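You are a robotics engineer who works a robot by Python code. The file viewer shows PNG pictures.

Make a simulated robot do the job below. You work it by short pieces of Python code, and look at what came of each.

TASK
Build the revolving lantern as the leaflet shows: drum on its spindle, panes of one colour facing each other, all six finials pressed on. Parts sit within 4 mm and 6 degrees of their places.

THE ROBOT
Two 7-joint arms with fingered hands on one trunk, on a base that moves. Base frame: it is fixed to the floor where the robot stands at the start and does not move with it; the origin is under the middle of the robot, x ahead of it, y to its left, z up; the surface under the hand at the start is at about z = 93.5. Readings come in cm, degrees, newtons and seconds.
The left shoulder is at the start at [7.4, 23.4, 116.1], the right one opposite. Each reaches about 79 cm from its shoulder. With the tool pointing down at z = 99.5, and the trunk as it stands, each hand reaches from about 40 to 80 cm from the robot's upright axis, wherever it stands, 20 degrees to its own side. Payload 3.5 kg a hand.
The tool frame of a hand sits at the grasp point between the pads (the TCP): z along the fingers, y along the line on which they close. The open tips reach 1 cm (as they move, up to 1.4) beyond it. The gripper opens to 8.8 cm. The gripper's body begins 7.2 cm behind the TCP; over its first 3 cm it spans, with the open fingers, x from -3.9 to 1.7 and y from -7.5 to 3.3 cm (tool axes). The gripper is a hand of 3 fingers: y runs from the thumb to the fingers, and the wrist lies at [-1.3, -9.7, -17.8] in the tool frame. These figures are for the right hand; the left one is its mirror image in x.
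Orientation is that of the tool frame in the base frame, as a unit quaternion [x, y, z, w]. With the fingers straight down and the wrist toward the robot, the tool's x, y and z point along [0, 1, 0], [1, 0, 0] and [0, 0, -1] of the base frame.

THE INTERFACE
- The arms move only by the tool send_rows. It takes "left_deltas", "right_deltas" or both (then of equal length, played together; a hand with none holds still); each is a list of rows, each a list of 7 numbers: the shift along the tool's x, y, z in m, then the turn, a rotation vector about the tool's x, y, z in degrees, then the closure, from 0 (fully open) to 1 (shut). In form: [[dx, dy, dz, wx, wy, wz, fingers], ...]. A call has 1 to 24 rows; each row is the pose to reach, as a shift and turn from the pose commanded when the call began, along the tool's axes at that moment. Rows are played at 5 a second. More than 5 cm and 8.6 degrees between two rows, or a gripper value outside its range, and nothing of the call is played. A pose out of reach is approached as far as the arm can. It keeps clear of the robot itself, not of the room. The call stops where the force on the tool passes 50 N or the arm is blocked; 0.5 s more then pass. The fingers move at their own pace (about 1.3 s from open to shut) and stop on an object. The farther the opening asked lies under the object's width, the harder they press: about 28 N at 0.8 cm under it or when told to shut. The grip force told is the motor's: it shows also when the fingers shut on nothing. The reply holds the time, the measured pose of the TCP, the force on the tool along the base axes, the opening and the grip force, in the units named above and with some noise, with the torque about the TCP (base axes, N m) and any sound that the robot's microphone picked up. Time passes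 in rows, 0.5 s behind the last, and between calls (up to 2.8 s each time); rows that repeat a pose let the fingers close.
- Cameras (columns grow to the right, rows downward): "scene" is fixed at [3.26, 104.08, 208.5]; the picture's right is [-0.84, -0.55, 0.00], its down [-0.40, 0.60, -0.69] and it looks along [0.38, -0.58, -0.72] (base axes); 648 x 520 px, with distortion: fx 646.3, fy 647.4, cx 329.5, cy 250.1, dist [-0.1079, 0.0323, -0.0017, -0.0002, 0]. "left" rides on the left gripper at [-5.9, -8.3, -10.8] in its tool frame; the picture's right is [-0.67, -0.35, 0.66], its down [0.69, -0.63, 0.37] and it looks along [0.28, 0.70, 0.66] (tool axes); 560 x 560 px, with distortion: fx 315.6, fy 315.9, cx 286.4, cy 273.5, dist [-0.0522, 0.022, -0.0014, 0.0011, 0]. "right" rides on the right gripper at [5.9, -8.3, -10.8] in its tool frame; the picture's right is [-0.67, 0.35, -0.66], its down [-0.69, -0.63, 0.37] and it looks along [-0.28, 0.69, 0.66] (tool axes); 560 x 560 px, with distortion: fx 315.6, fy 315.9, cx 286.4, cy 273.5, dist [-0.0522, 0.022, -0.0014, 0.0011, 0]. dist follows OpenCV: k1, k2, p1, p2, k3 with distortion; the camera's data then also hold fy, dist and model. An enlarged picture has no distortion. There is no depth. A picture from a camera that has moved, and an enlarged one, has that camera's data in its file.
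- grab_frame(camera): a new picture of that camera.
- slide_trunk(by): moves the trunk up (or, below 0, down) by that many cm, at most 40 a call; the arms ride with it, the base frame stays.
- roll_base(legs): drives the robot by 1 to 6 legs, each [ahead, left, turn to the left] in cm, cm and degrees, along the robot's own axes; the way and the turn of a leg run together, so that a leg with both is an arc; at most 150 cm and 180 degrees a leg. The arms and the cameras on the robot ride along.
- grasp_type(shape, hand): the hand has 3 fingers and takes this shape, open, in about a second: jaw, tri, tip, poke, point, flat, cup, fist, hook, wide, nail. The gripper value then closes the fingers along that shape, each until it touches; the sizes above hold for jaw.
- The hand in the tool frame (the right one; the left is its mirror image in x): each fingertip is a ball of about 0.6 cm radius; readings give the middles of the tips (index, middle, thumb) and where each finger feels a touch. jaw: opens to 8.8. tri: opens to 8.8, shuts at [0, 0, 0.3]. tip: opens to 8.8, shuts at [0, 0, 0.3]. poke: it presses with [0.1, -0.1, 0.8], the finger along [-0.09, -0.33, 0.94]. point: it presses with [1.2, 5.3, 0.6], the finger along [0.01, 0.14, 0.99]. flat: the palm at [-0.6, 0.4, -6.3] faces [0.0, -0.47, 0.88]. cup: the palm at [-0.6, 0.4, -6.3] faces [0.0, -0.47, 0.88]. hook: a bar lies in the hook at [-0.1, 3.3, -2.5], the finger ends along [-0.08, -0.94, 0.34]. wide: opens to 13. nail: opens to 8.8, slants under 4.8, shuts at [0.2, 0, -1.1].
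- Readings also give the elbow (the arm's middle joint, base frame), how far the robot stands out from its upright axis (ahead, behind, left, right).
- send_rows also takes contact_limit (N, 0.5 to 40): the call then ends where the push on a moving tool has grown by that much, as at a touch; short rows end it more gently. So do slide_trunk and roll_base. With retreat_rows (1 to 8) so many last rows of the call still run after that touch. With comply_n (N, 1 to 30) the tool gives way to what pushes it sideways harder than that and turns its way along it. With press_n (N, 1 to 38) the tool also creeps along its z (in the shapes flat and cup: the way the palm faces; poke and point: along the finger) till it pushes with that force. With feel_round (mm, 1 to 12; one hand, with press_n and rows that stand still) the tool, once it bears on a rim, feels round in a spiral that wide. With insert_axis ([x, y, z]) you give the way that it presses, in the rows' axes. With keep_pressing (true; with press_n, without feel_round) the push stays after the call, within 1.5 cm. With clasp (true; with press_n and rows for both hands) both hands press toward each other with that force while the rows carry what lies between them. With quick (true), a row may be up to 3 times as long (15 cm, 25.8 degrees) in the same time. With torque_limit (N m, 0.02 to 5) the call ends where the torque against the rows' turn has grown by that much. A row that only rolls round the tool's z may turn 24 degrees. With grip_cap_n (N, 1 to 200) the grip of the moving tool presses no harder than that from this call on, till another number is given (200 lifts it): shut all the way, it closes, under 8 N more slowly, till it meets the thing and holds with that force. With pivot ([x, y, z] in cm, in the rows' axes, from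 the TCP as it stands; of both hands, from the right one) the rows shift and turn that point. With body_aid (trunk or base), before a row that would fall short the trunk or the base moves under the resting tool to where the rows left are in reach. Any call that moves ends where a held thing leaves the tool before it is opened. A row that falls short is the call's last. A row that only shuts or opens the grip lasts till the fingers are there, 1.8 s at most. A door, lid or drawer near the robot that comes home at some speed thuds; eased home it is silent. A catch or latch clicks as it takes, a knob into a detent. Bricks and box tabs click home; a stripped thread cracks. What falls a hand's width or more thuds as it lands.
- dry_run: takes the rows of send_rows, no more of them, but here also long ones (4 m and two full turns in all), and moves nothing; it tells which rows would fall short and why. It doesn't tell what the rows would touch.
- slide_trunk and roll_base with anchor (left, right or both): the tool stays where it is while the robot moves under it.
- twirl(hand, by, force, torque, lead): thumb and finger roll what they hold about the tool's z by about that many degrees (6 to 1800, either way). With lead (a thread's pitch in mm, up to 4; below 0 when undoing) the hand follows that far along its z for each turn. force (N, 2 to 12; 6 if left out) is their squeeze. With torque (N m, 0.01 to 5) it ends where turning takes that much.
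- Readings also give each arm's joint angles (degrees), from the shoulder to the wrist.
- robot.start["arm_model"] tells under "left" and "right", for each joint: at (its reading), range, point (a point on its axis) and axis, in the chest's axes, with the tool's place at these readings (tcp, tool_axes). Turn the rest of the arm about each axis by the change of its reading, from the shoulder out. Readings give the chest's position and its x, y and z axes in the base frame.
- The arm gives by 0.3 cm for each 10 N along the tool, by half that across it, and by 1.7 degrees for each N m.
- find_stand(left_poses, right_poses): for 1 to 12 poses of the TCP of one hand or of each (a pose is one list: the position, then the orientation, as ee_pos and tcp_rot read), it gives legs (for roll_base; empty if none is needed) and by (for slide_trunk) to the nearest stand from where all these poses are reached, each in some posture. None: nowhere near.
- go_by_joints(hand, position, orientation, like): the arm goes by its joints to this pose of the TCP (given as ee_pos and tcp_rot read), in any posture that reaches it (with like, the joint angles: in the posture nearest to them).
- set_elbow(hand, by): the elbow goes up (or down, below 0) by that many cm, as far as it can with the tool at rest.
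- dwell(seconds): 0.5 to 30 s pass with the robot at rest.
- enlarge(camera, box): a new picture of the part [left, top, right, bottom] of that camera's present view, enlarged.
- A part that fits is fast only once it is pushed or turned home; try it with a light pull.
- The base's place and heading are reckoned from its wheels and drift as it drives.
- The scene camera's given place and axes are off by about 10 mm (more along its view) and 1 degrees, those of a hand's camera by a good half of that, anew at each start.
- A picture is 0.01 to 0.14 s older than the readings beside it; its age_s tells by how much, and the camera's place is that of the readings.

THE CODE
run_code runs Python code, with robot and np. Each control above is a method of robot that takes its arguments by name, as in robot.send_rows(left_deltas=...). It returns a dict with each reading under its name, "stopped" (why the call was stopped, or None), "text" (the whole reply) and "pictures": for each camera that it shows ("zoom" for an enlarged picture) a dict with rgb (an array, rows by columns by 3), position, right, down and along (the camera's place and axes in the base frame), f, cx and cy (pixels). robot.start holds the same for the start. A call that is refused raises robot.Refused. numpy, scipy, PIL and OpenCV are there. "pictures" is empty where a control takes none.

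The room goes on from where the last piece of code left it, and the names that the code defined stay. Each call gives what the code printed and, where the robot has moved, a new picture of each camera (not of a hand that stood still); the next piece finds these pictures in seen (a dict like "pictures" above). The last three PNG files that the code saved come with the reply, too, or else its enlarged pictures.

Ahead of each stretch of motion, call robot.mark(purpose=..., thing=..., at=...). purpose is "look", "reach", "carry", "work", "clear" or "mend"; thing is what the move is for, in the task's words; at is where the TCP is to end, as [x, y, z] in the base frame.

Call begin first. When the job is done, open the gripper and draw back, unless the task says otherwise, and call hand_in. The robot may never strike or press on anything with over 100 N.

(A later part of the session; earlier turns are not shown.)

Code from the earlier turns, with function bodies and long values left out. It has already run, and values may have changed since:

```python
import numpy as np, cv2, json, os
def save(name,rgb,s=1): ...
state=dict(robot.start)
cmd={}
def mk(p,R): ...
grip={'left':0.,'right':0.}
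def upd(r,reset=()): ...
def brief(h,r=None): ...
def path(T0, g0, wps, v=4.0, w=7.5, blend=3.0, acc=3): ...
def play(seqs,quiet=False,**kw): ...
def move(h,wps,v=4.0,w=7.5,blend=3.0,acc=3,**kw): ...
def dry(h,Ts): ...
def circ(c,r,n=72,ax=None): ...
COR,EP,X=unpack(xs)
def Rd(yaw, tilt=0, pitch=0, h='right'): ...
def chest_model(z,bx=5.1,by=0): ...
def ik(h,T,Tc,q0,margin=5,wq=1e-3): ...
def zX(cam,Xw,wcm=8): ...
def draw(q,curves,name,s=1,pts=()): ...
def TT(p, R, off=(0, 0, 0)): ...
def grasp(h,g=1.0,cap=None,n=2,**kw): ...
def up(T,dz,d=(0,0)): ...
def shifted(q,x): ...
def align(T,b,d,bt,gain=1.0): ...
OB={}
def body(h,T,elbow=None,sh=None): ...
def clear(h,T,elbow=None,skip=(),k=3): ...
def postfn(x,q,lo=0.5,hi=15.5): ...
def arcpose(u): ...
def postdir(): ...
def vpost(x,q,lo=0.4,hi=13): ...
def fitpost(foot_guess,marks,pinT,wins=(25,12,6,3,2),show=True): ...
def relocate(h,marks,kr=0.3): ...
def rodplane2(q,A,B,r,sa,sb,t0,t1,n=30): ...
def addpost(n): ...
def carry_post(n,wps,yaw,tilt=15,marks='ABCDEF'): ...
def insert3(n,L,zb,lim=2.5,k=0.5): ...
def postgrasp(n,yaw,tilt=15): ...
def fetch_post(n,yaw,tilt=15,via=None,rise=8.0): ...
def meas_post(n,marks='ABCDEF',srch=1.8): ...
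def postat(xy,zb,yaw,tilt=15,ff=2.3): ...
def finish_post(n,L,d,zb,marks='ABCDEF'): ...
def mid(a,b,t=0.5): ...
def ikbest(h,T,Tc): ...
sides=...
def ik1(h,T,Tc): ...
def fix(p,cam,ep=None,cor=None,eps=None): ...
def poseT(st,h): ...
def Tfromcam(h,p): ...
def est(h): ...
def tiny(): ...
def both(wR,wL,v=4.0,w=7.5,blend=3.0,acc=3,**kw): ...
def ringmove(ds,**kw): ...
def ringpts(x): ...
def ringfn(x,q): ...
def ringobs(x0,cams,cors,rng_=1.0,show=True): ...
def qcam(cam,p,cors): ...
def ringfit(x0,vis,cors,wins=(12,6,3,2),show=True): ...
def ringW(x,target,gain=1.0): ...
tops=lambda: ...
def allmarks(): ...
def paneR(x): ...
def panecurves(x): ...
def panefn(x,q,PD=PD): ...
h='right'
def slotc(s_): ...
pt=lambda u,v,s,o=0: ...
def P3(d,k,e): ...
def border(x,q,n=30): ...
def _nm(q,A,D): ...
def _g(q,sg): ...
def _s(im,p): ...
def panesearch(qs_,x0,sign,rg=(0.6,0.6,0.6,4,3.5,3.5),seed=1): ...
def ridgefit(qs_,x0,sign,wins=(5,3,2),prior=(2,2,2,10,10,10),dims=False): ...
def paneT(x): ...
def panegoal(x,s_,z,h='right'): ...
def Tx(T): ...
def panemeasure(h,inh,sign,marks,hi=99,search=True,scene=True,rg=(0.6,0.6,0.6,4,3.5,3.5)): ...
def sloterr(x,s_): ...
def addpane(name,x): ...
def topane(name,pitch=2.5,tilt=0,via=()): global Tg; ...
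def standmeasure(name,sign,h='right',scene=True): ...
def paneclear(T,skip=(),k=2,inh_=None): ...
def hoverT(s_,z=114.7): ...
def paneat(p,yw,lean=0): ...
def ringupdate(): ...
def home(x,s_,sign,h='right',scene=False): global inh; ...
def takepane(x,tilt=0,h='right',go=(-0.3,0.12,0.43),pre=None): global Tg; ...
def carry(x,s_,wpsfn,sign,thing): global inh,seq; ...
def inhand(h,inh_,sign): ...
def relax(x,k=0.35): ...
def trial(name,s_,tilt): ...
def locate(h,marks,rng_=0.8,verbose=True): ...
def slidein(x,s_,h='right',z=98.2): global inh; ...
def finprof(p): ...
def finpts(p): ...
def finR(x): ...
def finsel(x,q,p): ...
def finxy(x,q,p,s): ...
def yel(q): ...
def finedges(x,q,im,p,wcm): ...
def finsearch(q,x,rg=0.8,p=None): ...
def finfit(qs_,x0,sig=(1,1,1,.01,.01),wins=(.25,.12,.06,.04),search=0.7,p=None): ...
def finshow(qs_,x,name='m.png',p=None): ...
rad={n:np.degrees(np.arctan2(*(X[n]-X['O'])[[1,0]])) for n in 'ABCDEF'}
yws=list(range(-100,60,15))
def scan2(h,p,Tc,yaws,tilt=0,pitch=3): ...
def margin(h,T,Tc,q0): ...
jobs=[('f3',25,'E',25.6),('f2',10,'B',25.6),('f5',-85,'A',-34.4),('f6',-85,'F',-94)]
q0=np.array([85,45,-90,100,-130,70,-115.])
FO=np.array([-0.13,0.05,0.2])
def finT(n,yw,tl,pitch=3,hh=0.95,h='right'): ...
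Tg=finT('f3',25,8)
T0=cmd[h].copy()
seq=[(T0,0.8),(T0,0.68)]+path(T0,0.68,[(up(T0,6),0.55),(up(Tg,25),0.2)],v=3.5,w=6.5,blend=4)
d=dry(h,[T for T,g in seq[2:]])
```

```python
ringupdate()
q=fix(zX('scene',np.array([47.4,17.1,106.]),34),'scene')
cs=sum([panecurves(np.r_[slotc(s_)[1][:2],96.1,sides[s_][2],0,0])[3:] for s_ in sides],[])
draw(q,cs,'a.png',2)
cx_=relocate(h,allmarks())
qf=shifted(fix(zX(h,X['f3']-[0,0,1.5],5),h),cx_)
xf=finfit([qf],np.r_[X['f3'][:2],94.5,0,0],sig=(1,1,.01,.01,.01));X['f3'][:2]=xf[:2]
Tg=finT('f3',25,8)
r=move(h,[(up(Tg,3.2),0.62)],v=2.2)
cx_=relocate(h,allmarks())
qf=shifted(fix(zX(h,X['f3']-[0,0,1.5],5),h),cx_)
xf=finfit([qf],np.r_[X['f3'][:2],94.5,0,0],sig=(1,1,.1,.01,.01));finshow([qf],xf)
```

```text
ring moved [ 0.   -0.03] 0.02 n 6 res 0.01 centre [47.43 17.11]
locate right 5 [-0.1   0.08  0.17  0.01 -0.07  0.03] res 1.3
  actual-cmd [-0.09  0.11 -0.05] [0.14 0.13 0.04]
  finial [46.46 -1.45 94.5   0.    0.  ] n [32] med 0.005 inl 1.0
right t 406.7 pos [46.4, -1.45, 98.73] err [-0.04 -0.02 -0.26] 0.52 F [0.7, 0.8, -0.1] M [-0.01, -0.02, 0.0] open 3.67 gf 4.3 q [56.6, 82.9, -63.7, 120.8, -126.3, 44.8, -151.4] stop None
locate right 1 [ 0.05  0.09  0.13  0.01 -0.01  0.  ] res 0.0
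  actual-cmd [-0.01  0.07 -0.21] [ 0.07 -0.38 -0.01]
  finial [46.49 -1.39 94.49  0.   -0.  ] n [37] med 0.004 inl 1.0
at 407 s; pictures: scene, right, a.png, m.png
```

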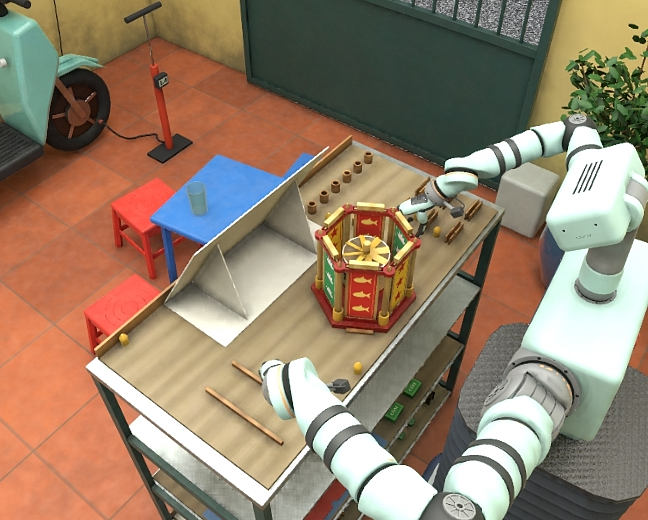

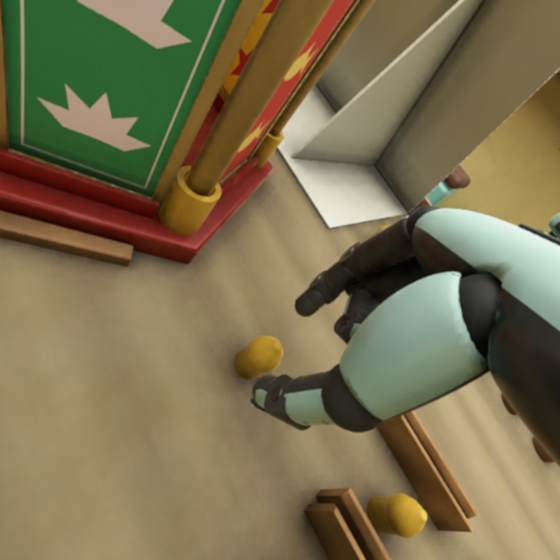

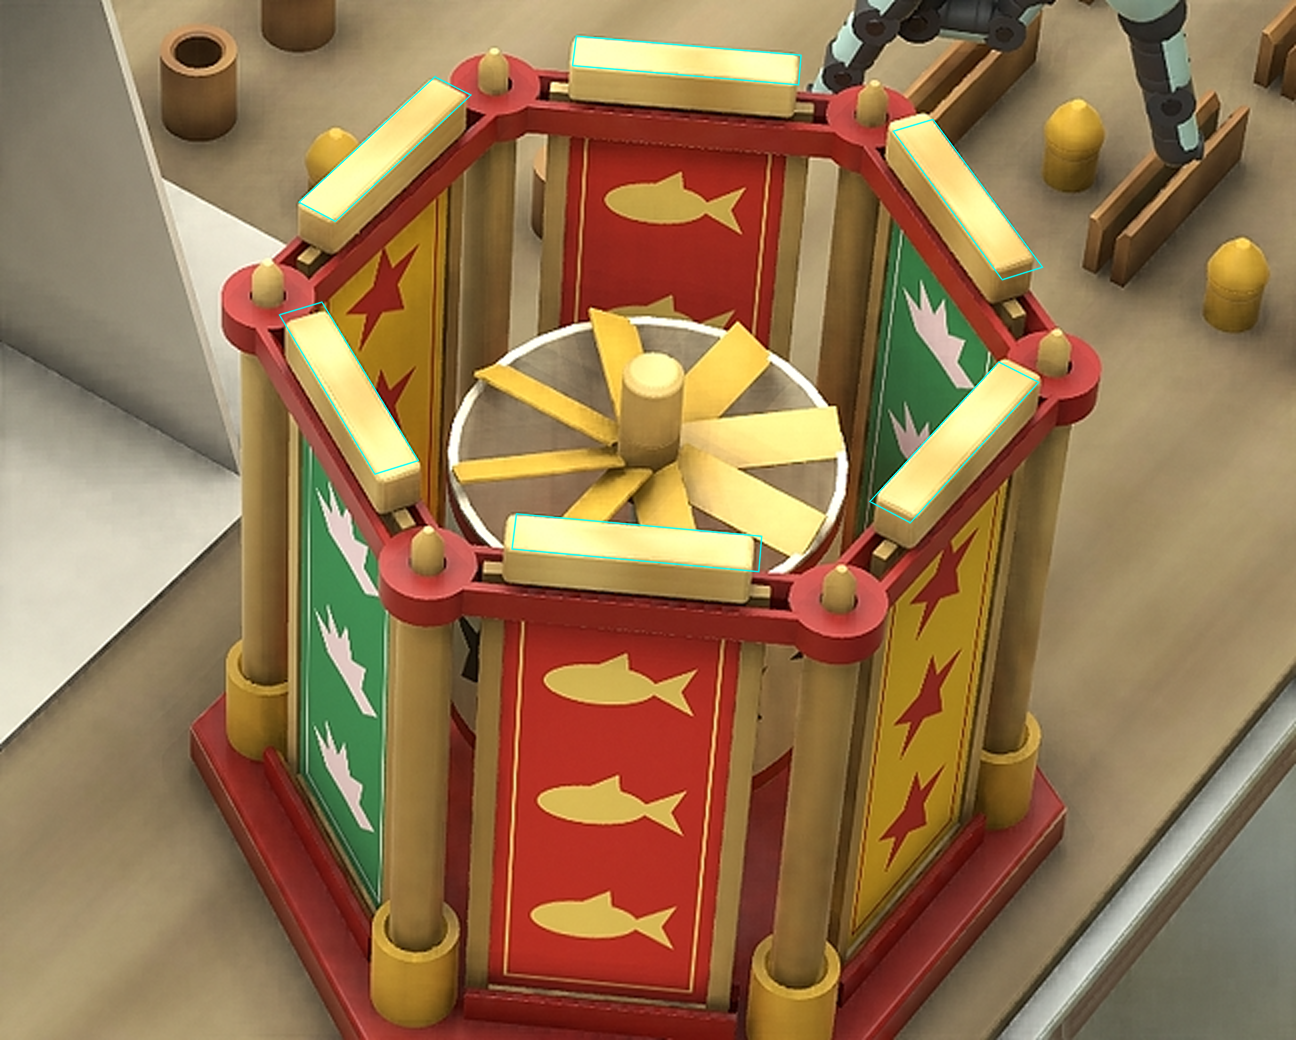

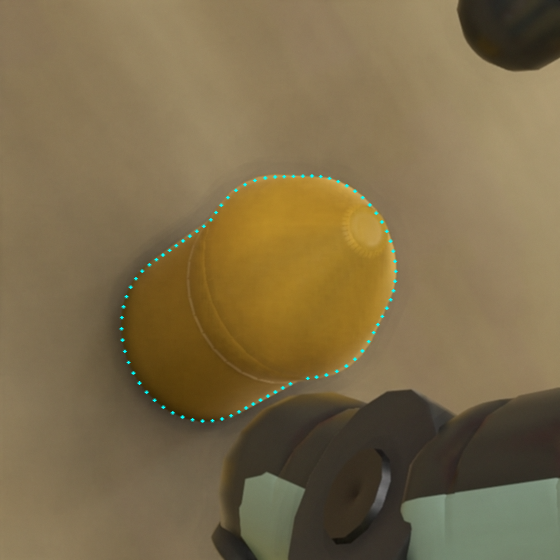

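```python
FO=np.array([-0.13,0.1,0.2])
X['f3'][:2]=xf[:2]
Tg=finT('f3',25,8)
r=move(h,[(up(Tg,2.0),0.64),(Tg,0.68)],v=1.2,blend=0.5,acc=2,contact_limit=3)
if not r['stopped']:
    r=grasp(h,0.95,cap=7,n=2)
    q=zX(h,X['f3']-[0,0,1.5],6);save('a.png',q['rgb'],1.3)
```

```text
right t 408.4 pos [46.46, -1.5, 95.75] err [ 0.03 -0.1  -0.04] 0.21 F [-0.1, 0.1, 0.2] M [0.02, -0.02, 0.0] open 2.7 gf 0.1 q [53.9, 80.1, -65.0, 118.6, -130.0, 43.0, -150.1] stop None
right t 409.6 pos [46.46, -1.51, 95.75] err [ 0.03 -0.11 -0.04] 0.21 F [0.2, 0.5, 0.2] M [0.01, -0.01, 0.01] open 1.55 gf 7.3 q [53.9, 80.1, -65.0, 118.6, -130.0, 43.0, -150.1] stop None
[[0.04, 1.08, 0.27], [-0.68, -0.29, -4.41], [-0.03, -1.5, 0.19]] ['right_touch: [[0.1, 0.7, 0.37], -, [0.03, -0.98, 0.19]]']
at 410 s; pictures: scene, right, a.png
```

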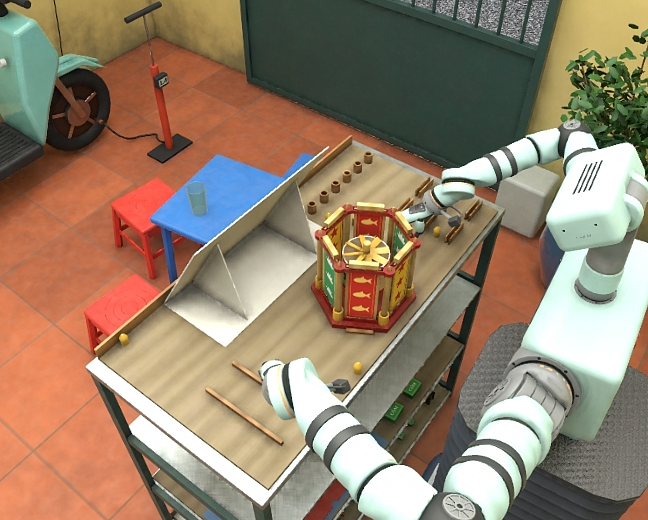

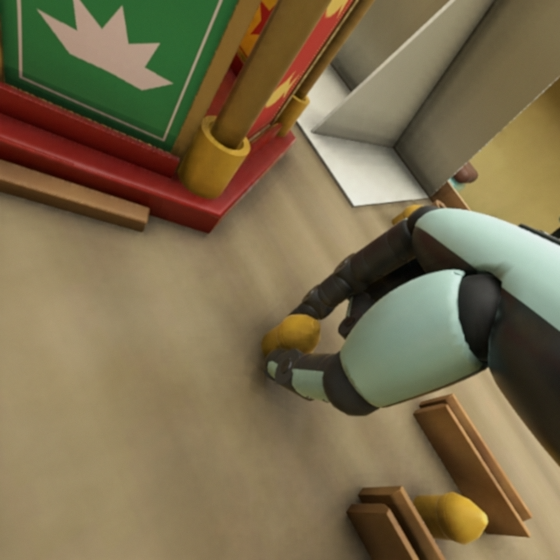

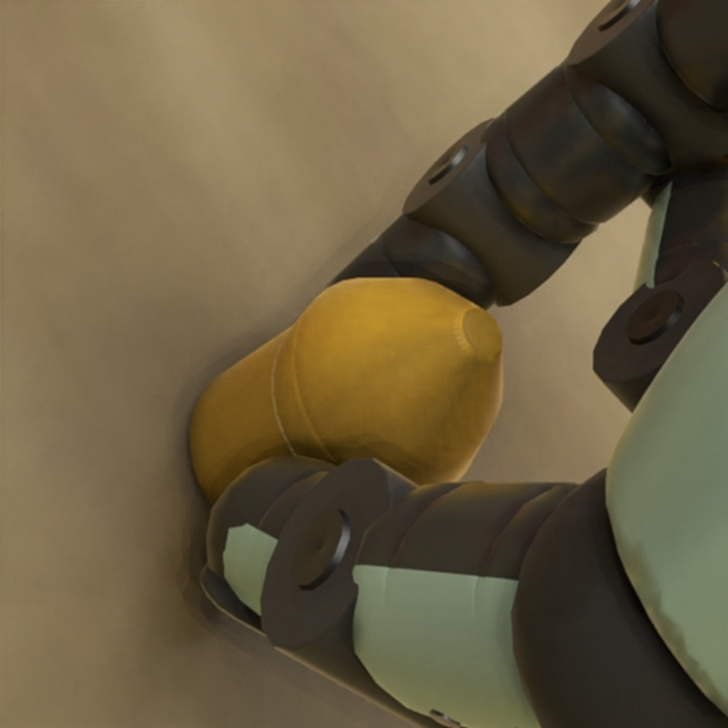

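```python
def finM(x): return mk(x[:3],finR(x))
def Mfin(M):
    d=M[:3,2];ax=np.cross([0,0,1.],d);a=np.degrees(np.arcsin(np.linalg.norm(ax)));ax=ax/max(np.linalg.norm(ax),1e-9)*a;return np.r_[M[:3,3],ax[:2]]
def finclear(T,k=1):
    P_=np.array([(T@fin@[0,0,z,1])[:3] for z in (0.3,1.8)]);out=[]
    for n,o in OB.items(): out.append((round(float((np.linalg.norm(P_[:,None]-o[None,:,:3],axis=-1)-1.0-o[None,:,3]).min()),1),n))
    return sorted(out)[:k]
def finmeasure(h,p_,scene=True,sig=(.3,.3,.2,3,3)):
    global fin
    cx_=relocate(h,allmarks());x0=Mfin(cmd[h]@fin);c=x0[:3]+[0,0,1.2]
    qs_=[shifted(fix(zX(h,c,6),h),cx_)]
    if scene: qs_.append(fix(zX('scene',c,7),'scene'))
    x=finfit(qs_,x0,sig=sig,search=0.5);finshow(qs_,x)
    fin=np.linalg.inv(cmd[h])@finM(x)
    print('  to post',(x[:3]-X['T'+p_]).round(2),'in hand',fin[:3,3]);return x,qs_
def fincarry(f_,p_,yw,tl,via,h='right',pitch=3):
    global fin
    fin=np.linalg.inv(cmd[h])@finM(np.r_[X[f_][:2],94.5,0,0]);T0=cmd[h]
    Th=TT(np.r_[X['T'+p_][:2],114.95],Rd(yw,tl,pitch,h),fin[:3,3]);g=grip[h]
    wps=[up(T0,5)]+[mk(p,Rd(y_,tl,pitch,h)) for p,y_ in via]+[up(Th,1.6,(np.array(via[-1][0][:2])-Th[:2,3])/np.linalg.norm(np.array(via[-1][0][:2])-Th[:2,3])*0.8),Th]
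    seq=path(T0,g,[(T,g) for T in wps],v=3.5,w=6.5,blend=2.5,acc=3)
    c1=[clear(h,T,k=1)[0] for T,g_ in seq];c2=[finclear(T)[0] for T,g_ in seq];print(len(seq),'hand',min(c1),'finial',[c[0] for c in c2])
    d=dry(h,[T for T,g_ in seq][:24]).split('\n')[0];print(d)
    if min(c1)[0]>1.2 and min(c2[:-3])[0]>0.6 and d.startswith('every'):
        robot.mark(purpose='carry',thing='finial',at=[round(float(a),1) for a in Th[:2,3]]+[114.2])
        r=play({h:seq});print(state[h+'_fingertips']);return r
r=fincarry('f3','E',25.6,8,[([43.5,1.5,117.6],25)])
if r and not r['stopped']: xf,qs_=finmeasure(h,'E')
```

```text
13 hand (5.2, 'knuckle', 'postF') finial [6.9, 6.8, 6.6, 6.1, 5.7, 5.2, 5.0, 4.8, 3.8, 2.5, 1.7, 0.9, -0.1]
every row is in reach
right t 413.2 pos [38.32, 12.77, 116.3] err [-0.03 -0.02  0.06] 0.33 F [-0.1, 0.4, 0.2] M [0.0, -0.02, 0.0] open 1.54 gf 6.8 q [88.7, 71.6, -56.9, 136.8, -125.9, 82.6, -134.9] stop None
[[0.04, 1.08, 0.27], [-0.67, -0.21, -4.92], [-0.03, -1.5, 0.19]]
locate right 12 [-0.15  0.02  0.05  0.01  0.09  0.08] res 2.6
  actual-cmd [-0.16  0.01  0.06] [ 0.14 -0.12  0.23]
  finial [ 38.13  12.76 114.91   1.53   0.27] n [54, 87] med 0.009 inl 0.92
  to post [-0.28 -0.04  1.85] in hand [-0.27 -0.09  1.24]
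at 413 s; pictures: scene, right, m.png
```

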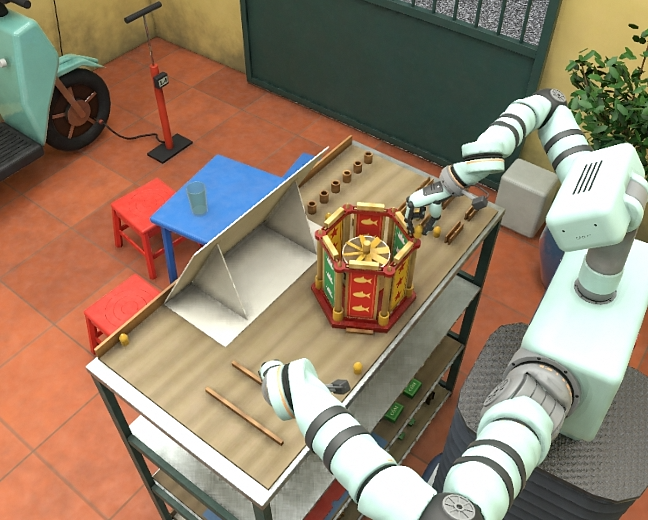

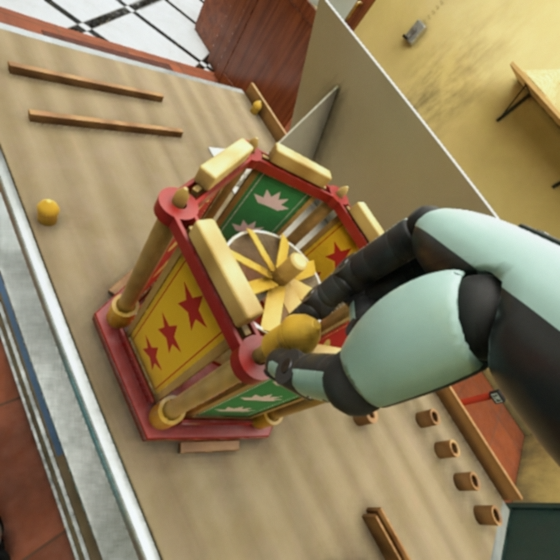

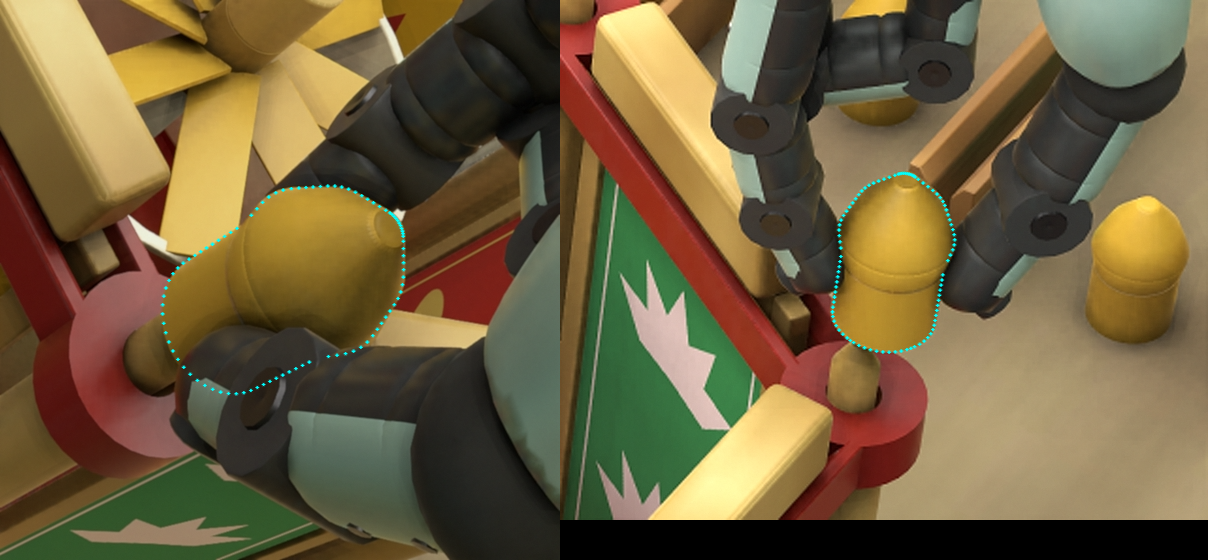

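```python
def fingoal(p_,z,h='right',k=1.0):
    M=cmd[h]@fin;return align(cmd[h],M[:3,3],M[:3,2],np.r_[X['T'+p_][:2],z],k)
def seton(p_,h='right',lim=3):
    g=grip[h];Ta=fingoal(p_,114.5,h,0.7);Tb=fingoal(p_,112.95,h,0.7)
    seq=path(cmd[h],g,[(Ta,g)],v=0.3,w=1.2,acc=1)+path(Ta,g,[(Tb,g)],v=0.25,acc=1)
    r=play({h:seq},contact_limit=lim);print(state[h+'_fingertips'],[l for l in r['text'].split('\n') if 'sound' in l]);return r
robot.mark(purpose='work',thing='finial',at=[38.4,12.8,114.3])
r=seton('E')
xf,qs_=finmeasure(h,'E')
```

```text
right t 415.4 pos [38.78, 12.85, 114.4] err [ 0.31 -0.01  0.06] 0.36 F [-0.3, -0.1, 2.2] M [-0.03, 0.02, 0.0] open 1.55 gf 6.8 q [87.5, 70.4, -59.5, 137.0, -129.7, 82.4, -134.4] stop None
[[0.04, 1.08, 0.27], [-0.67, -0.21, -4.92], [-0.03, -1.5, 0.19]] []
locate right 12 [-0.13  0.02  0.07 -0.04 -0.01  0.11] res 3.2
  actual-cmd [ 0.13 -0.06  0.06] [-0.1  -0.14  0.11]
  finial [ 38.55  12.75 113.1    1.56   0.83] n [51, 83] med 0.008 inl 0.84
  to post [ 0.13 -0.04  0.04] in hand [-0.25 -0.07  1.16]
at 415 s; pictures: scene, right, m.png
```

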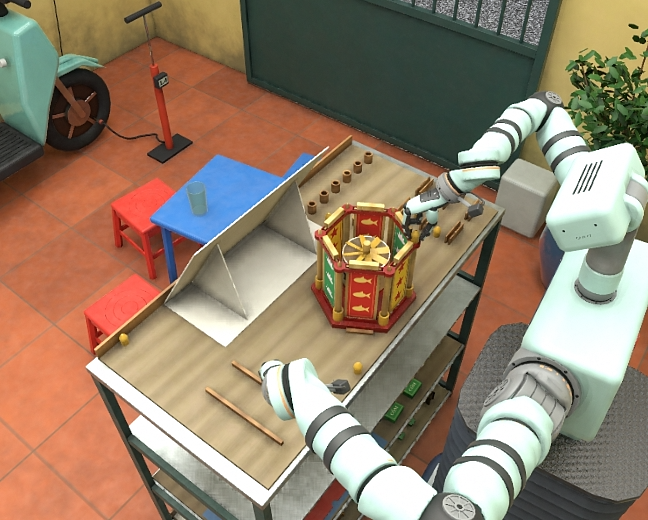

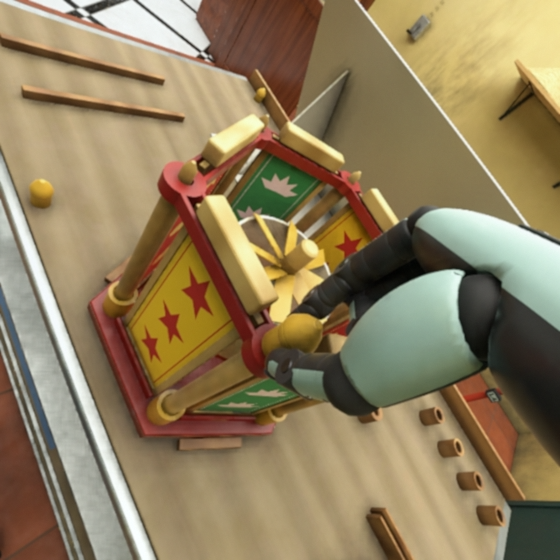

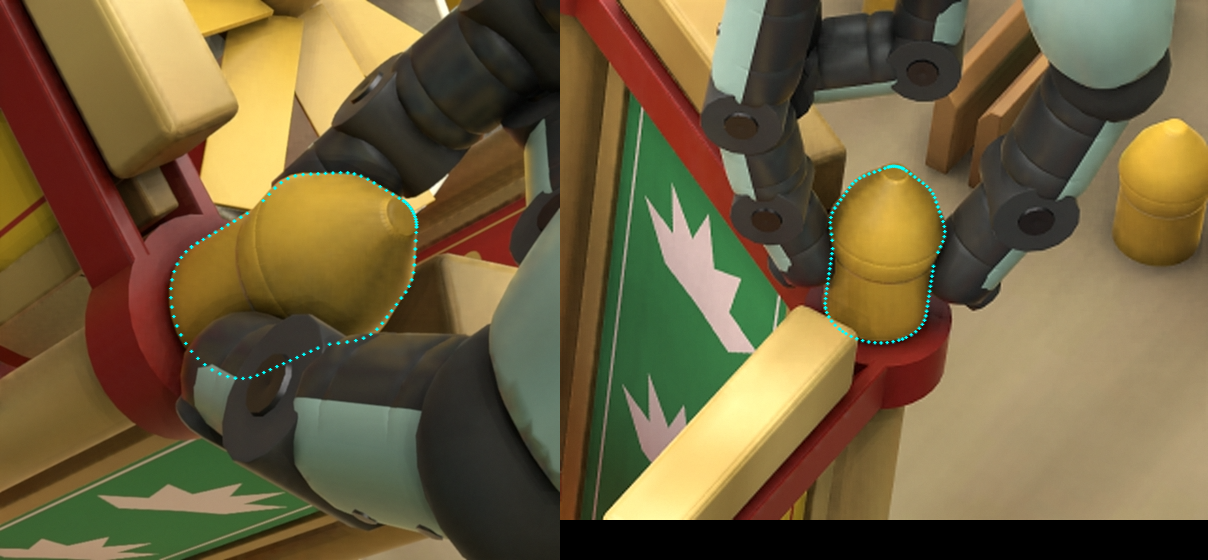

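```python
def press(h,N=12,cap=14,n=7):
    ax=(cmd[h][:3,:3].T@[0,0,-1.]).round(4).tolist();z0=cmd[h][2,3]
    r=play({h:[(cmd[h].copy(),grip[h])]*n},press_n=N,insert_axis=ax,grip_cap_n=cap)
    print('dz',round(cmd[h][2,3]-z0,2),state[h+'_fingertips'],[l for l in r['text'].split('\n') if any(k in l for k in('sound','mean','press','touch'))]);return r
r=press(h)
xf,qs_=finmeasure(h,'E')
```

```text
right t 417.3 pos [38.67, 12.93, 113.94] err [0. 0. 0.] 0.0 F [0.1, -1.1, 10.8] M [0.0, 0.03, 0.01] open 1.26 gf 14.1 q [86.9, 70.4, -59.9, 137.4, -130.6, 82.0, -133.9] stop None
dz -0.47 [[0.66, 1.02, 0.3], [-0.67, -0.21, -4.92], [-0.11, -1.19, 0.22]] ['left_mean force: [0.22, 0.11, 0.02]', 'right_mean force: [0.03, -0.07, 8.13]', 'right_touch: [[0.66, 0.68, 0.31], -, [0.14, -0.95, 0.21]]']
locate right 11 [-0.19  0.1   0.01 -0.04 -0.    0.12] res 2.1
  actual-cmd [-0.14 -0.14 -0.  ] [-0.01  0.17  0.04]
  finial [ 38.35  12.97 113.01   0.48   1.37] n [61, 73] med 0.008 inl 0.91
  to post [-0.06  0.17 -0.05] in hand [ 0.06 -0.08  0.81]
at 417 s; pictures: scene, right, m.png
```

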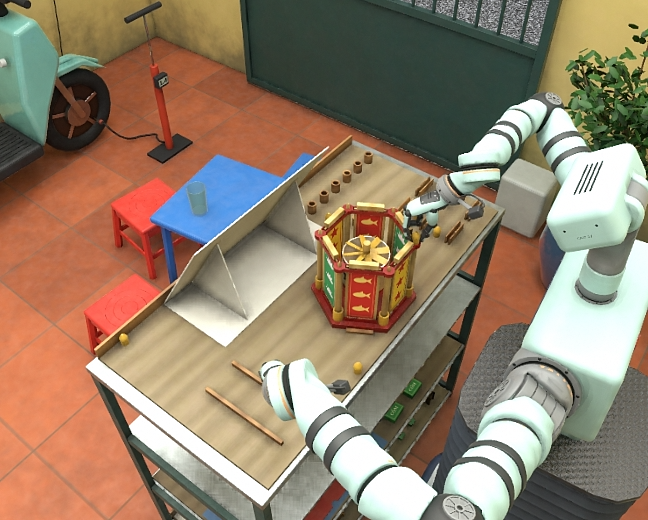

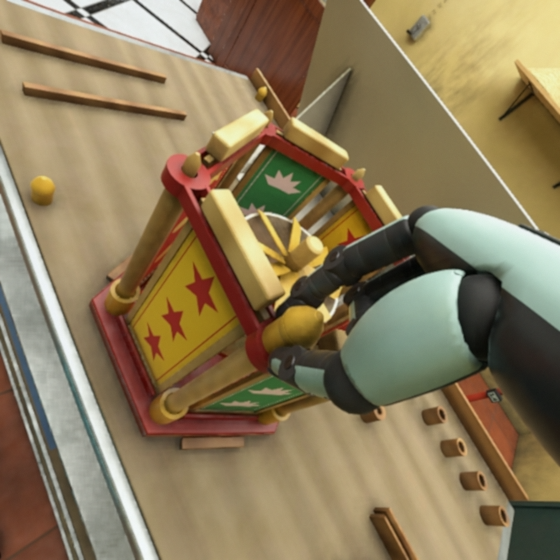

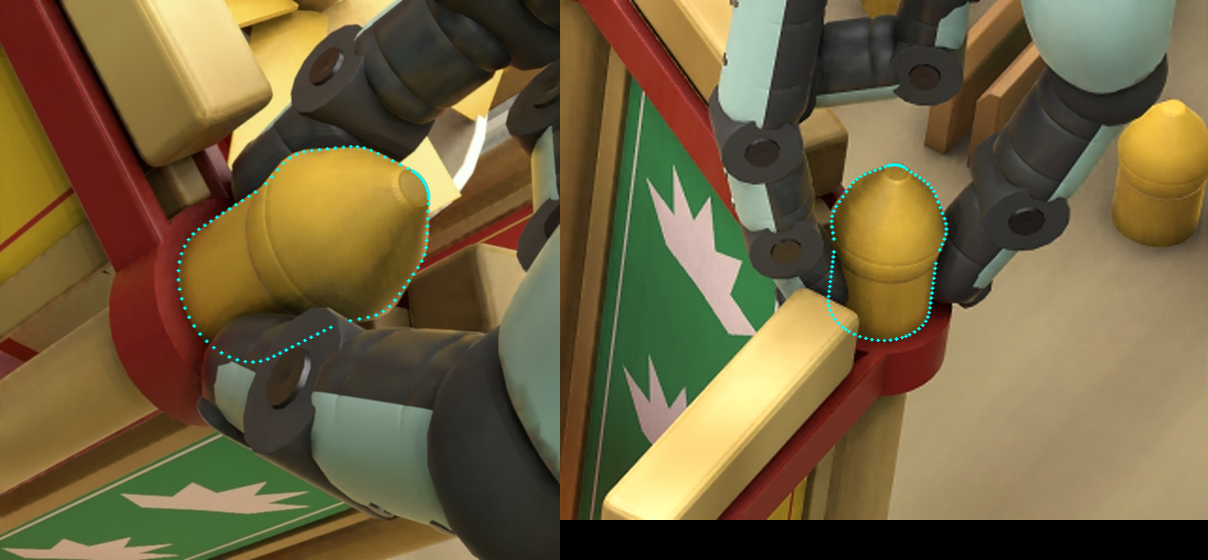

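```python
T0=cmd[h].copy();g=grip[h]
r=play({h:[(up(T0,0.2),g),(up(T0,0.4),g),(up(T0,0.55),g),(up(T0,0.65),g),(up(T0,0.65),g),(up(T0,0.65),g)]},grip_cap_n=8)
print(state[h+'_fingertips'],[l for l in r['text'].split('\n') if any(k in l for k in('sound','mean','press','touch'))])
xf,qs_=finmeasure(h,'E')
q=fix(zX('scene',np.array([38.4,14,106.]),24),'scene');draw(q,[circ(X['T'+n],1.2) for n in 'DEF'],'a.png',1.6)
```

```text
right t 419.0 pos [38.71, 12.89, 114.09] err [ 0.18  0.1  -0.5 ] 0.27 F [-0.4, -0.3, -0.7] M [-0.01, 0.01, 0.0] open 1.25 gf 7.9 q [87.5, 70.2, -59.7, 137.2, -130.2, 82.4, -134.0] stop None
[[0.0, 1.04, 0.35], [-0.67, -0.21, -4.92], [0.08, -1.35, 0.24]] ['left_mean force: [-0.35, -0.22, 0.54]', 'right_mean force: [0.47, 0.06, -0.22]', 'right_touch: [[0.2, 0.76, 0.26], -, [0.14, -0.84, 0.26]]']
locate right 12 [-0.29  0.05 -0.07  0.04 -0.23  0.12] res 3.8
  actual-cmd [-0.04  0.08 -0.49] [-0.09  0.32 -0.05]
  finial [ 38.5   12.88 113.1    1.82   1.19] n [39, 83] med 0.009 inl 0.81
  to post [0.08 0.08 0.05] in hand [-0.18  0.02  0.85]
at 419 s; pictures: scene, m.png, a.png
```

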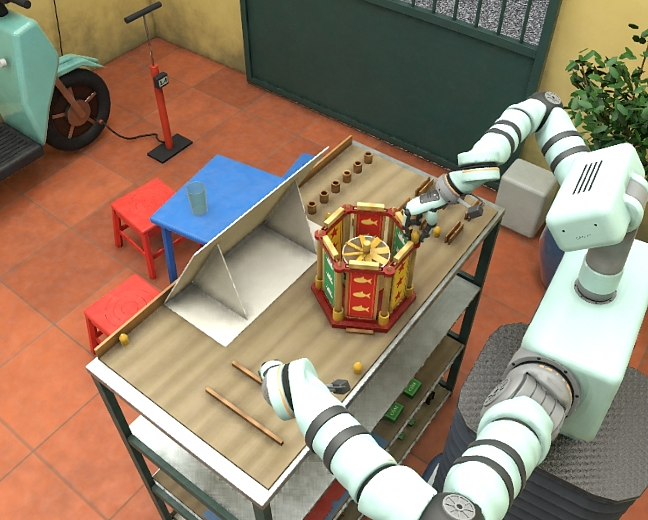

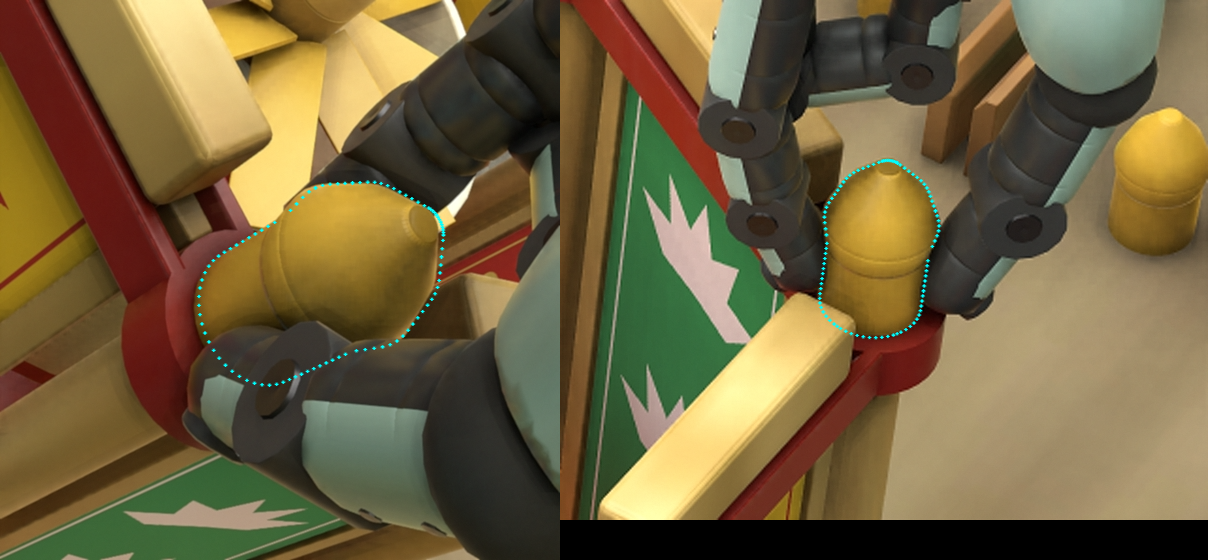

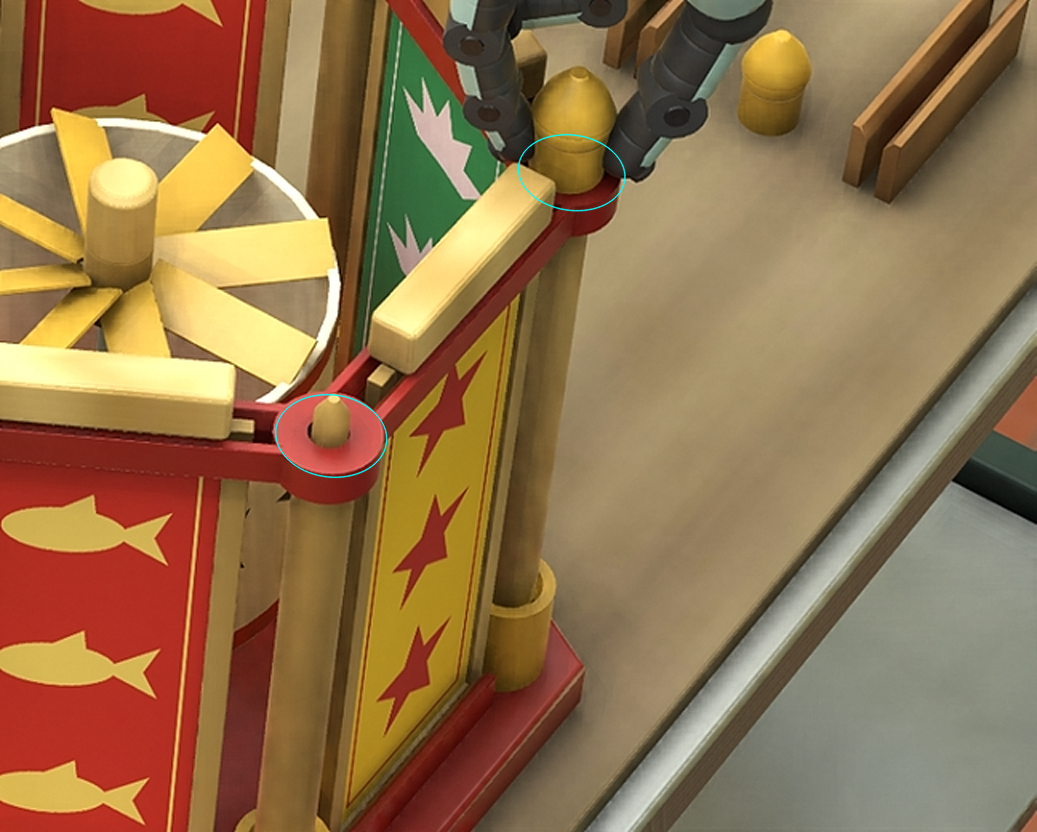

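```python
T0=cmd[h].copy();g=grip[h]
r=play({h:[(up(T0,0.15),g),(up(T0,0.3),g),(up(T0,0.4),g),(up(T0,0.4),g),(up(T0,0.4),g),(up(T0,0.4),g)]},contact_limit=3)
print(state[h+'_fingertips'],[l for l in r['text'].split('\n') if any(k in l for k in('sound','mean','press','touch'))])
xf,qs_=finmeasure(h,'E')
q=fix(zX('scene',np.array([38.4,14,106.]),24),'scene');draw(q,[circ(X['T'+n],1.2) for n in 'DEF'],'a.png',1.6)
```

```text
right t 420.4 pos [38.73, 12.99, 114.58] err [0.24 0.12 0.08] 0.24 F [-0.2, 0.9, -0.8] M [0.0, -0.01, 0.02] open 1.18 gf 8.6 q [88.0, 70.3, -59.4, 137.0, -129.4, 82.7, -134.4] stop None
[[0.0, 1.04, 0.35], [-0.67, -0.21, -4.92], [0.03, -1.3, 0.33]] ['left_mean force: [0.23, -0.08, -0.04]', 'right_mean force: [0.08, 0.08, -1.32]', 'right_touch: [[0.1, 0.87, 0.27], -, [0.14, -0.88, 0.32]]']
locate right 8 [-0.1  -0.08  0.23  0.05  0.11  0.1 ] res 1.8
  actual-cmd [0.13 0.   0.15] [-0.18  0.24 -0.02]
  finial [ 38.5   12.87 113.55   0.78   1.75] n [49, 76] med 0.011 inl 0.89
  to post [0.09 0.07 0.49] in hand [-0.15 -0.1   0.96]
at 420 s; pictures: scene, right, m.png, a.png
```

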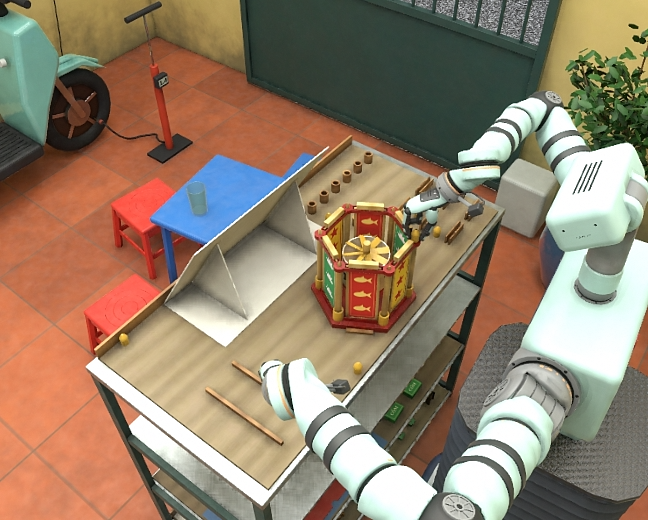

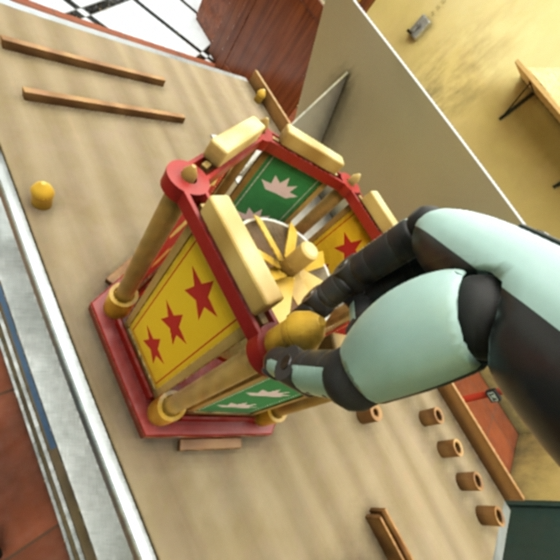

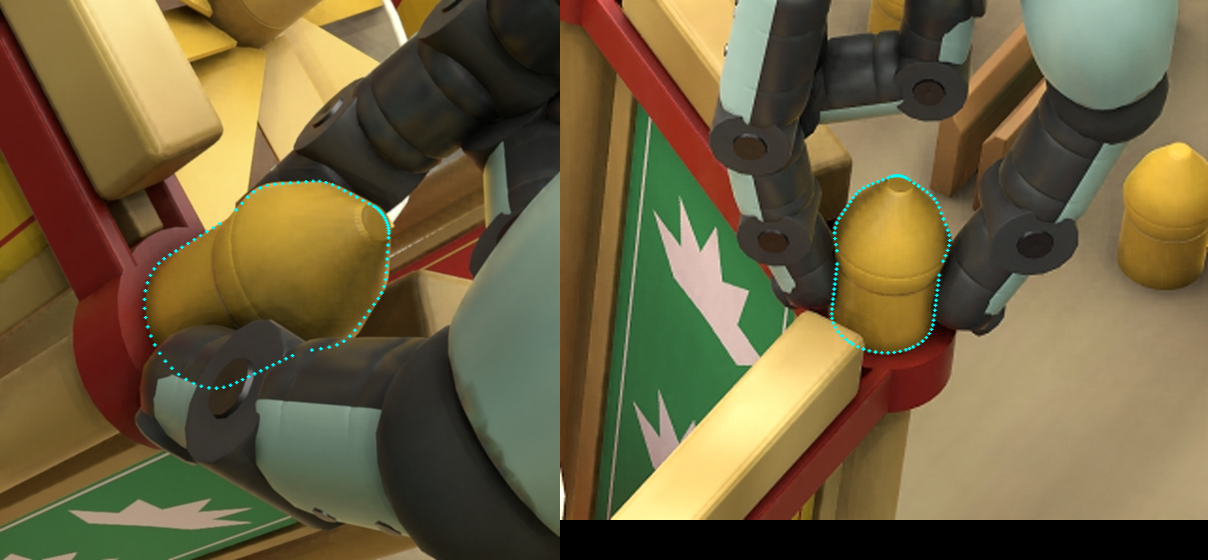

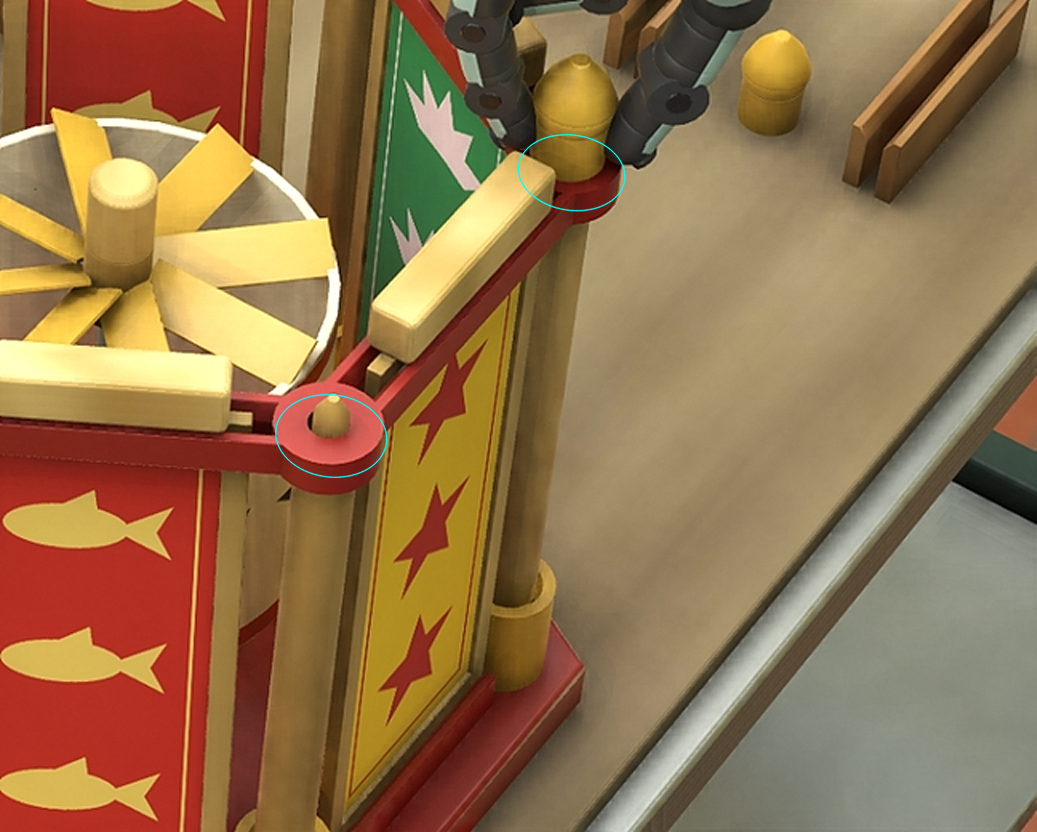

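```python
T0=cmd[h].copy();g=grip[h]
T1=up(T0,0,(-0.08,-0.06))
r=play({h:[(up(T1,-0.25),g),(up(T1,-0.5),g),(up(T1,-0.65),g),(up(T1,-0.75),g)]},contact_limit=4)
xf,qs_=finmeasure(h,'E')
q=fix(zX('scene',np.array([47.4,17.1,106.]),34),'scene')
cs=sum([panecurves(np.r_[slotc(s_)[1][:2],96.1,sides[s_][2],0,0])[3:] for s_ in sides],[])
draw(q,cs+[circ(X['T'+n],1.2) for n in 'ABCDEF'],'a.png',2)
```

```text
right t 421.6 pos [38.62, 12.7, 113.86] err [ 0.09 -0.12 -0.04] 0.13 F [0.3, -0.5, 2.5] M [0.0, 0.0, -0.01] open 1.18 gf 8.4 q [87.2, 70.4, -59.8, 137.7, -130.5, 82.3, -133.7] stop None
locate right 12 [-0.03  0.03  0.14 -0.04 -0.    0.09] res 2.2
  actual-cmd [-0.15  0.02  0.15] [-0.03  0.18 -0.04]
  finial [ 38.32  12.77 113.06   1.12   1.68] n [48, 80] med 0.01 inl 0.88
  to post [-0.09 -0.03  0.  ] in hand [-0.21 -0.07  0.84]
at 422 s; pictures: scene, right, m.png, a.png
```

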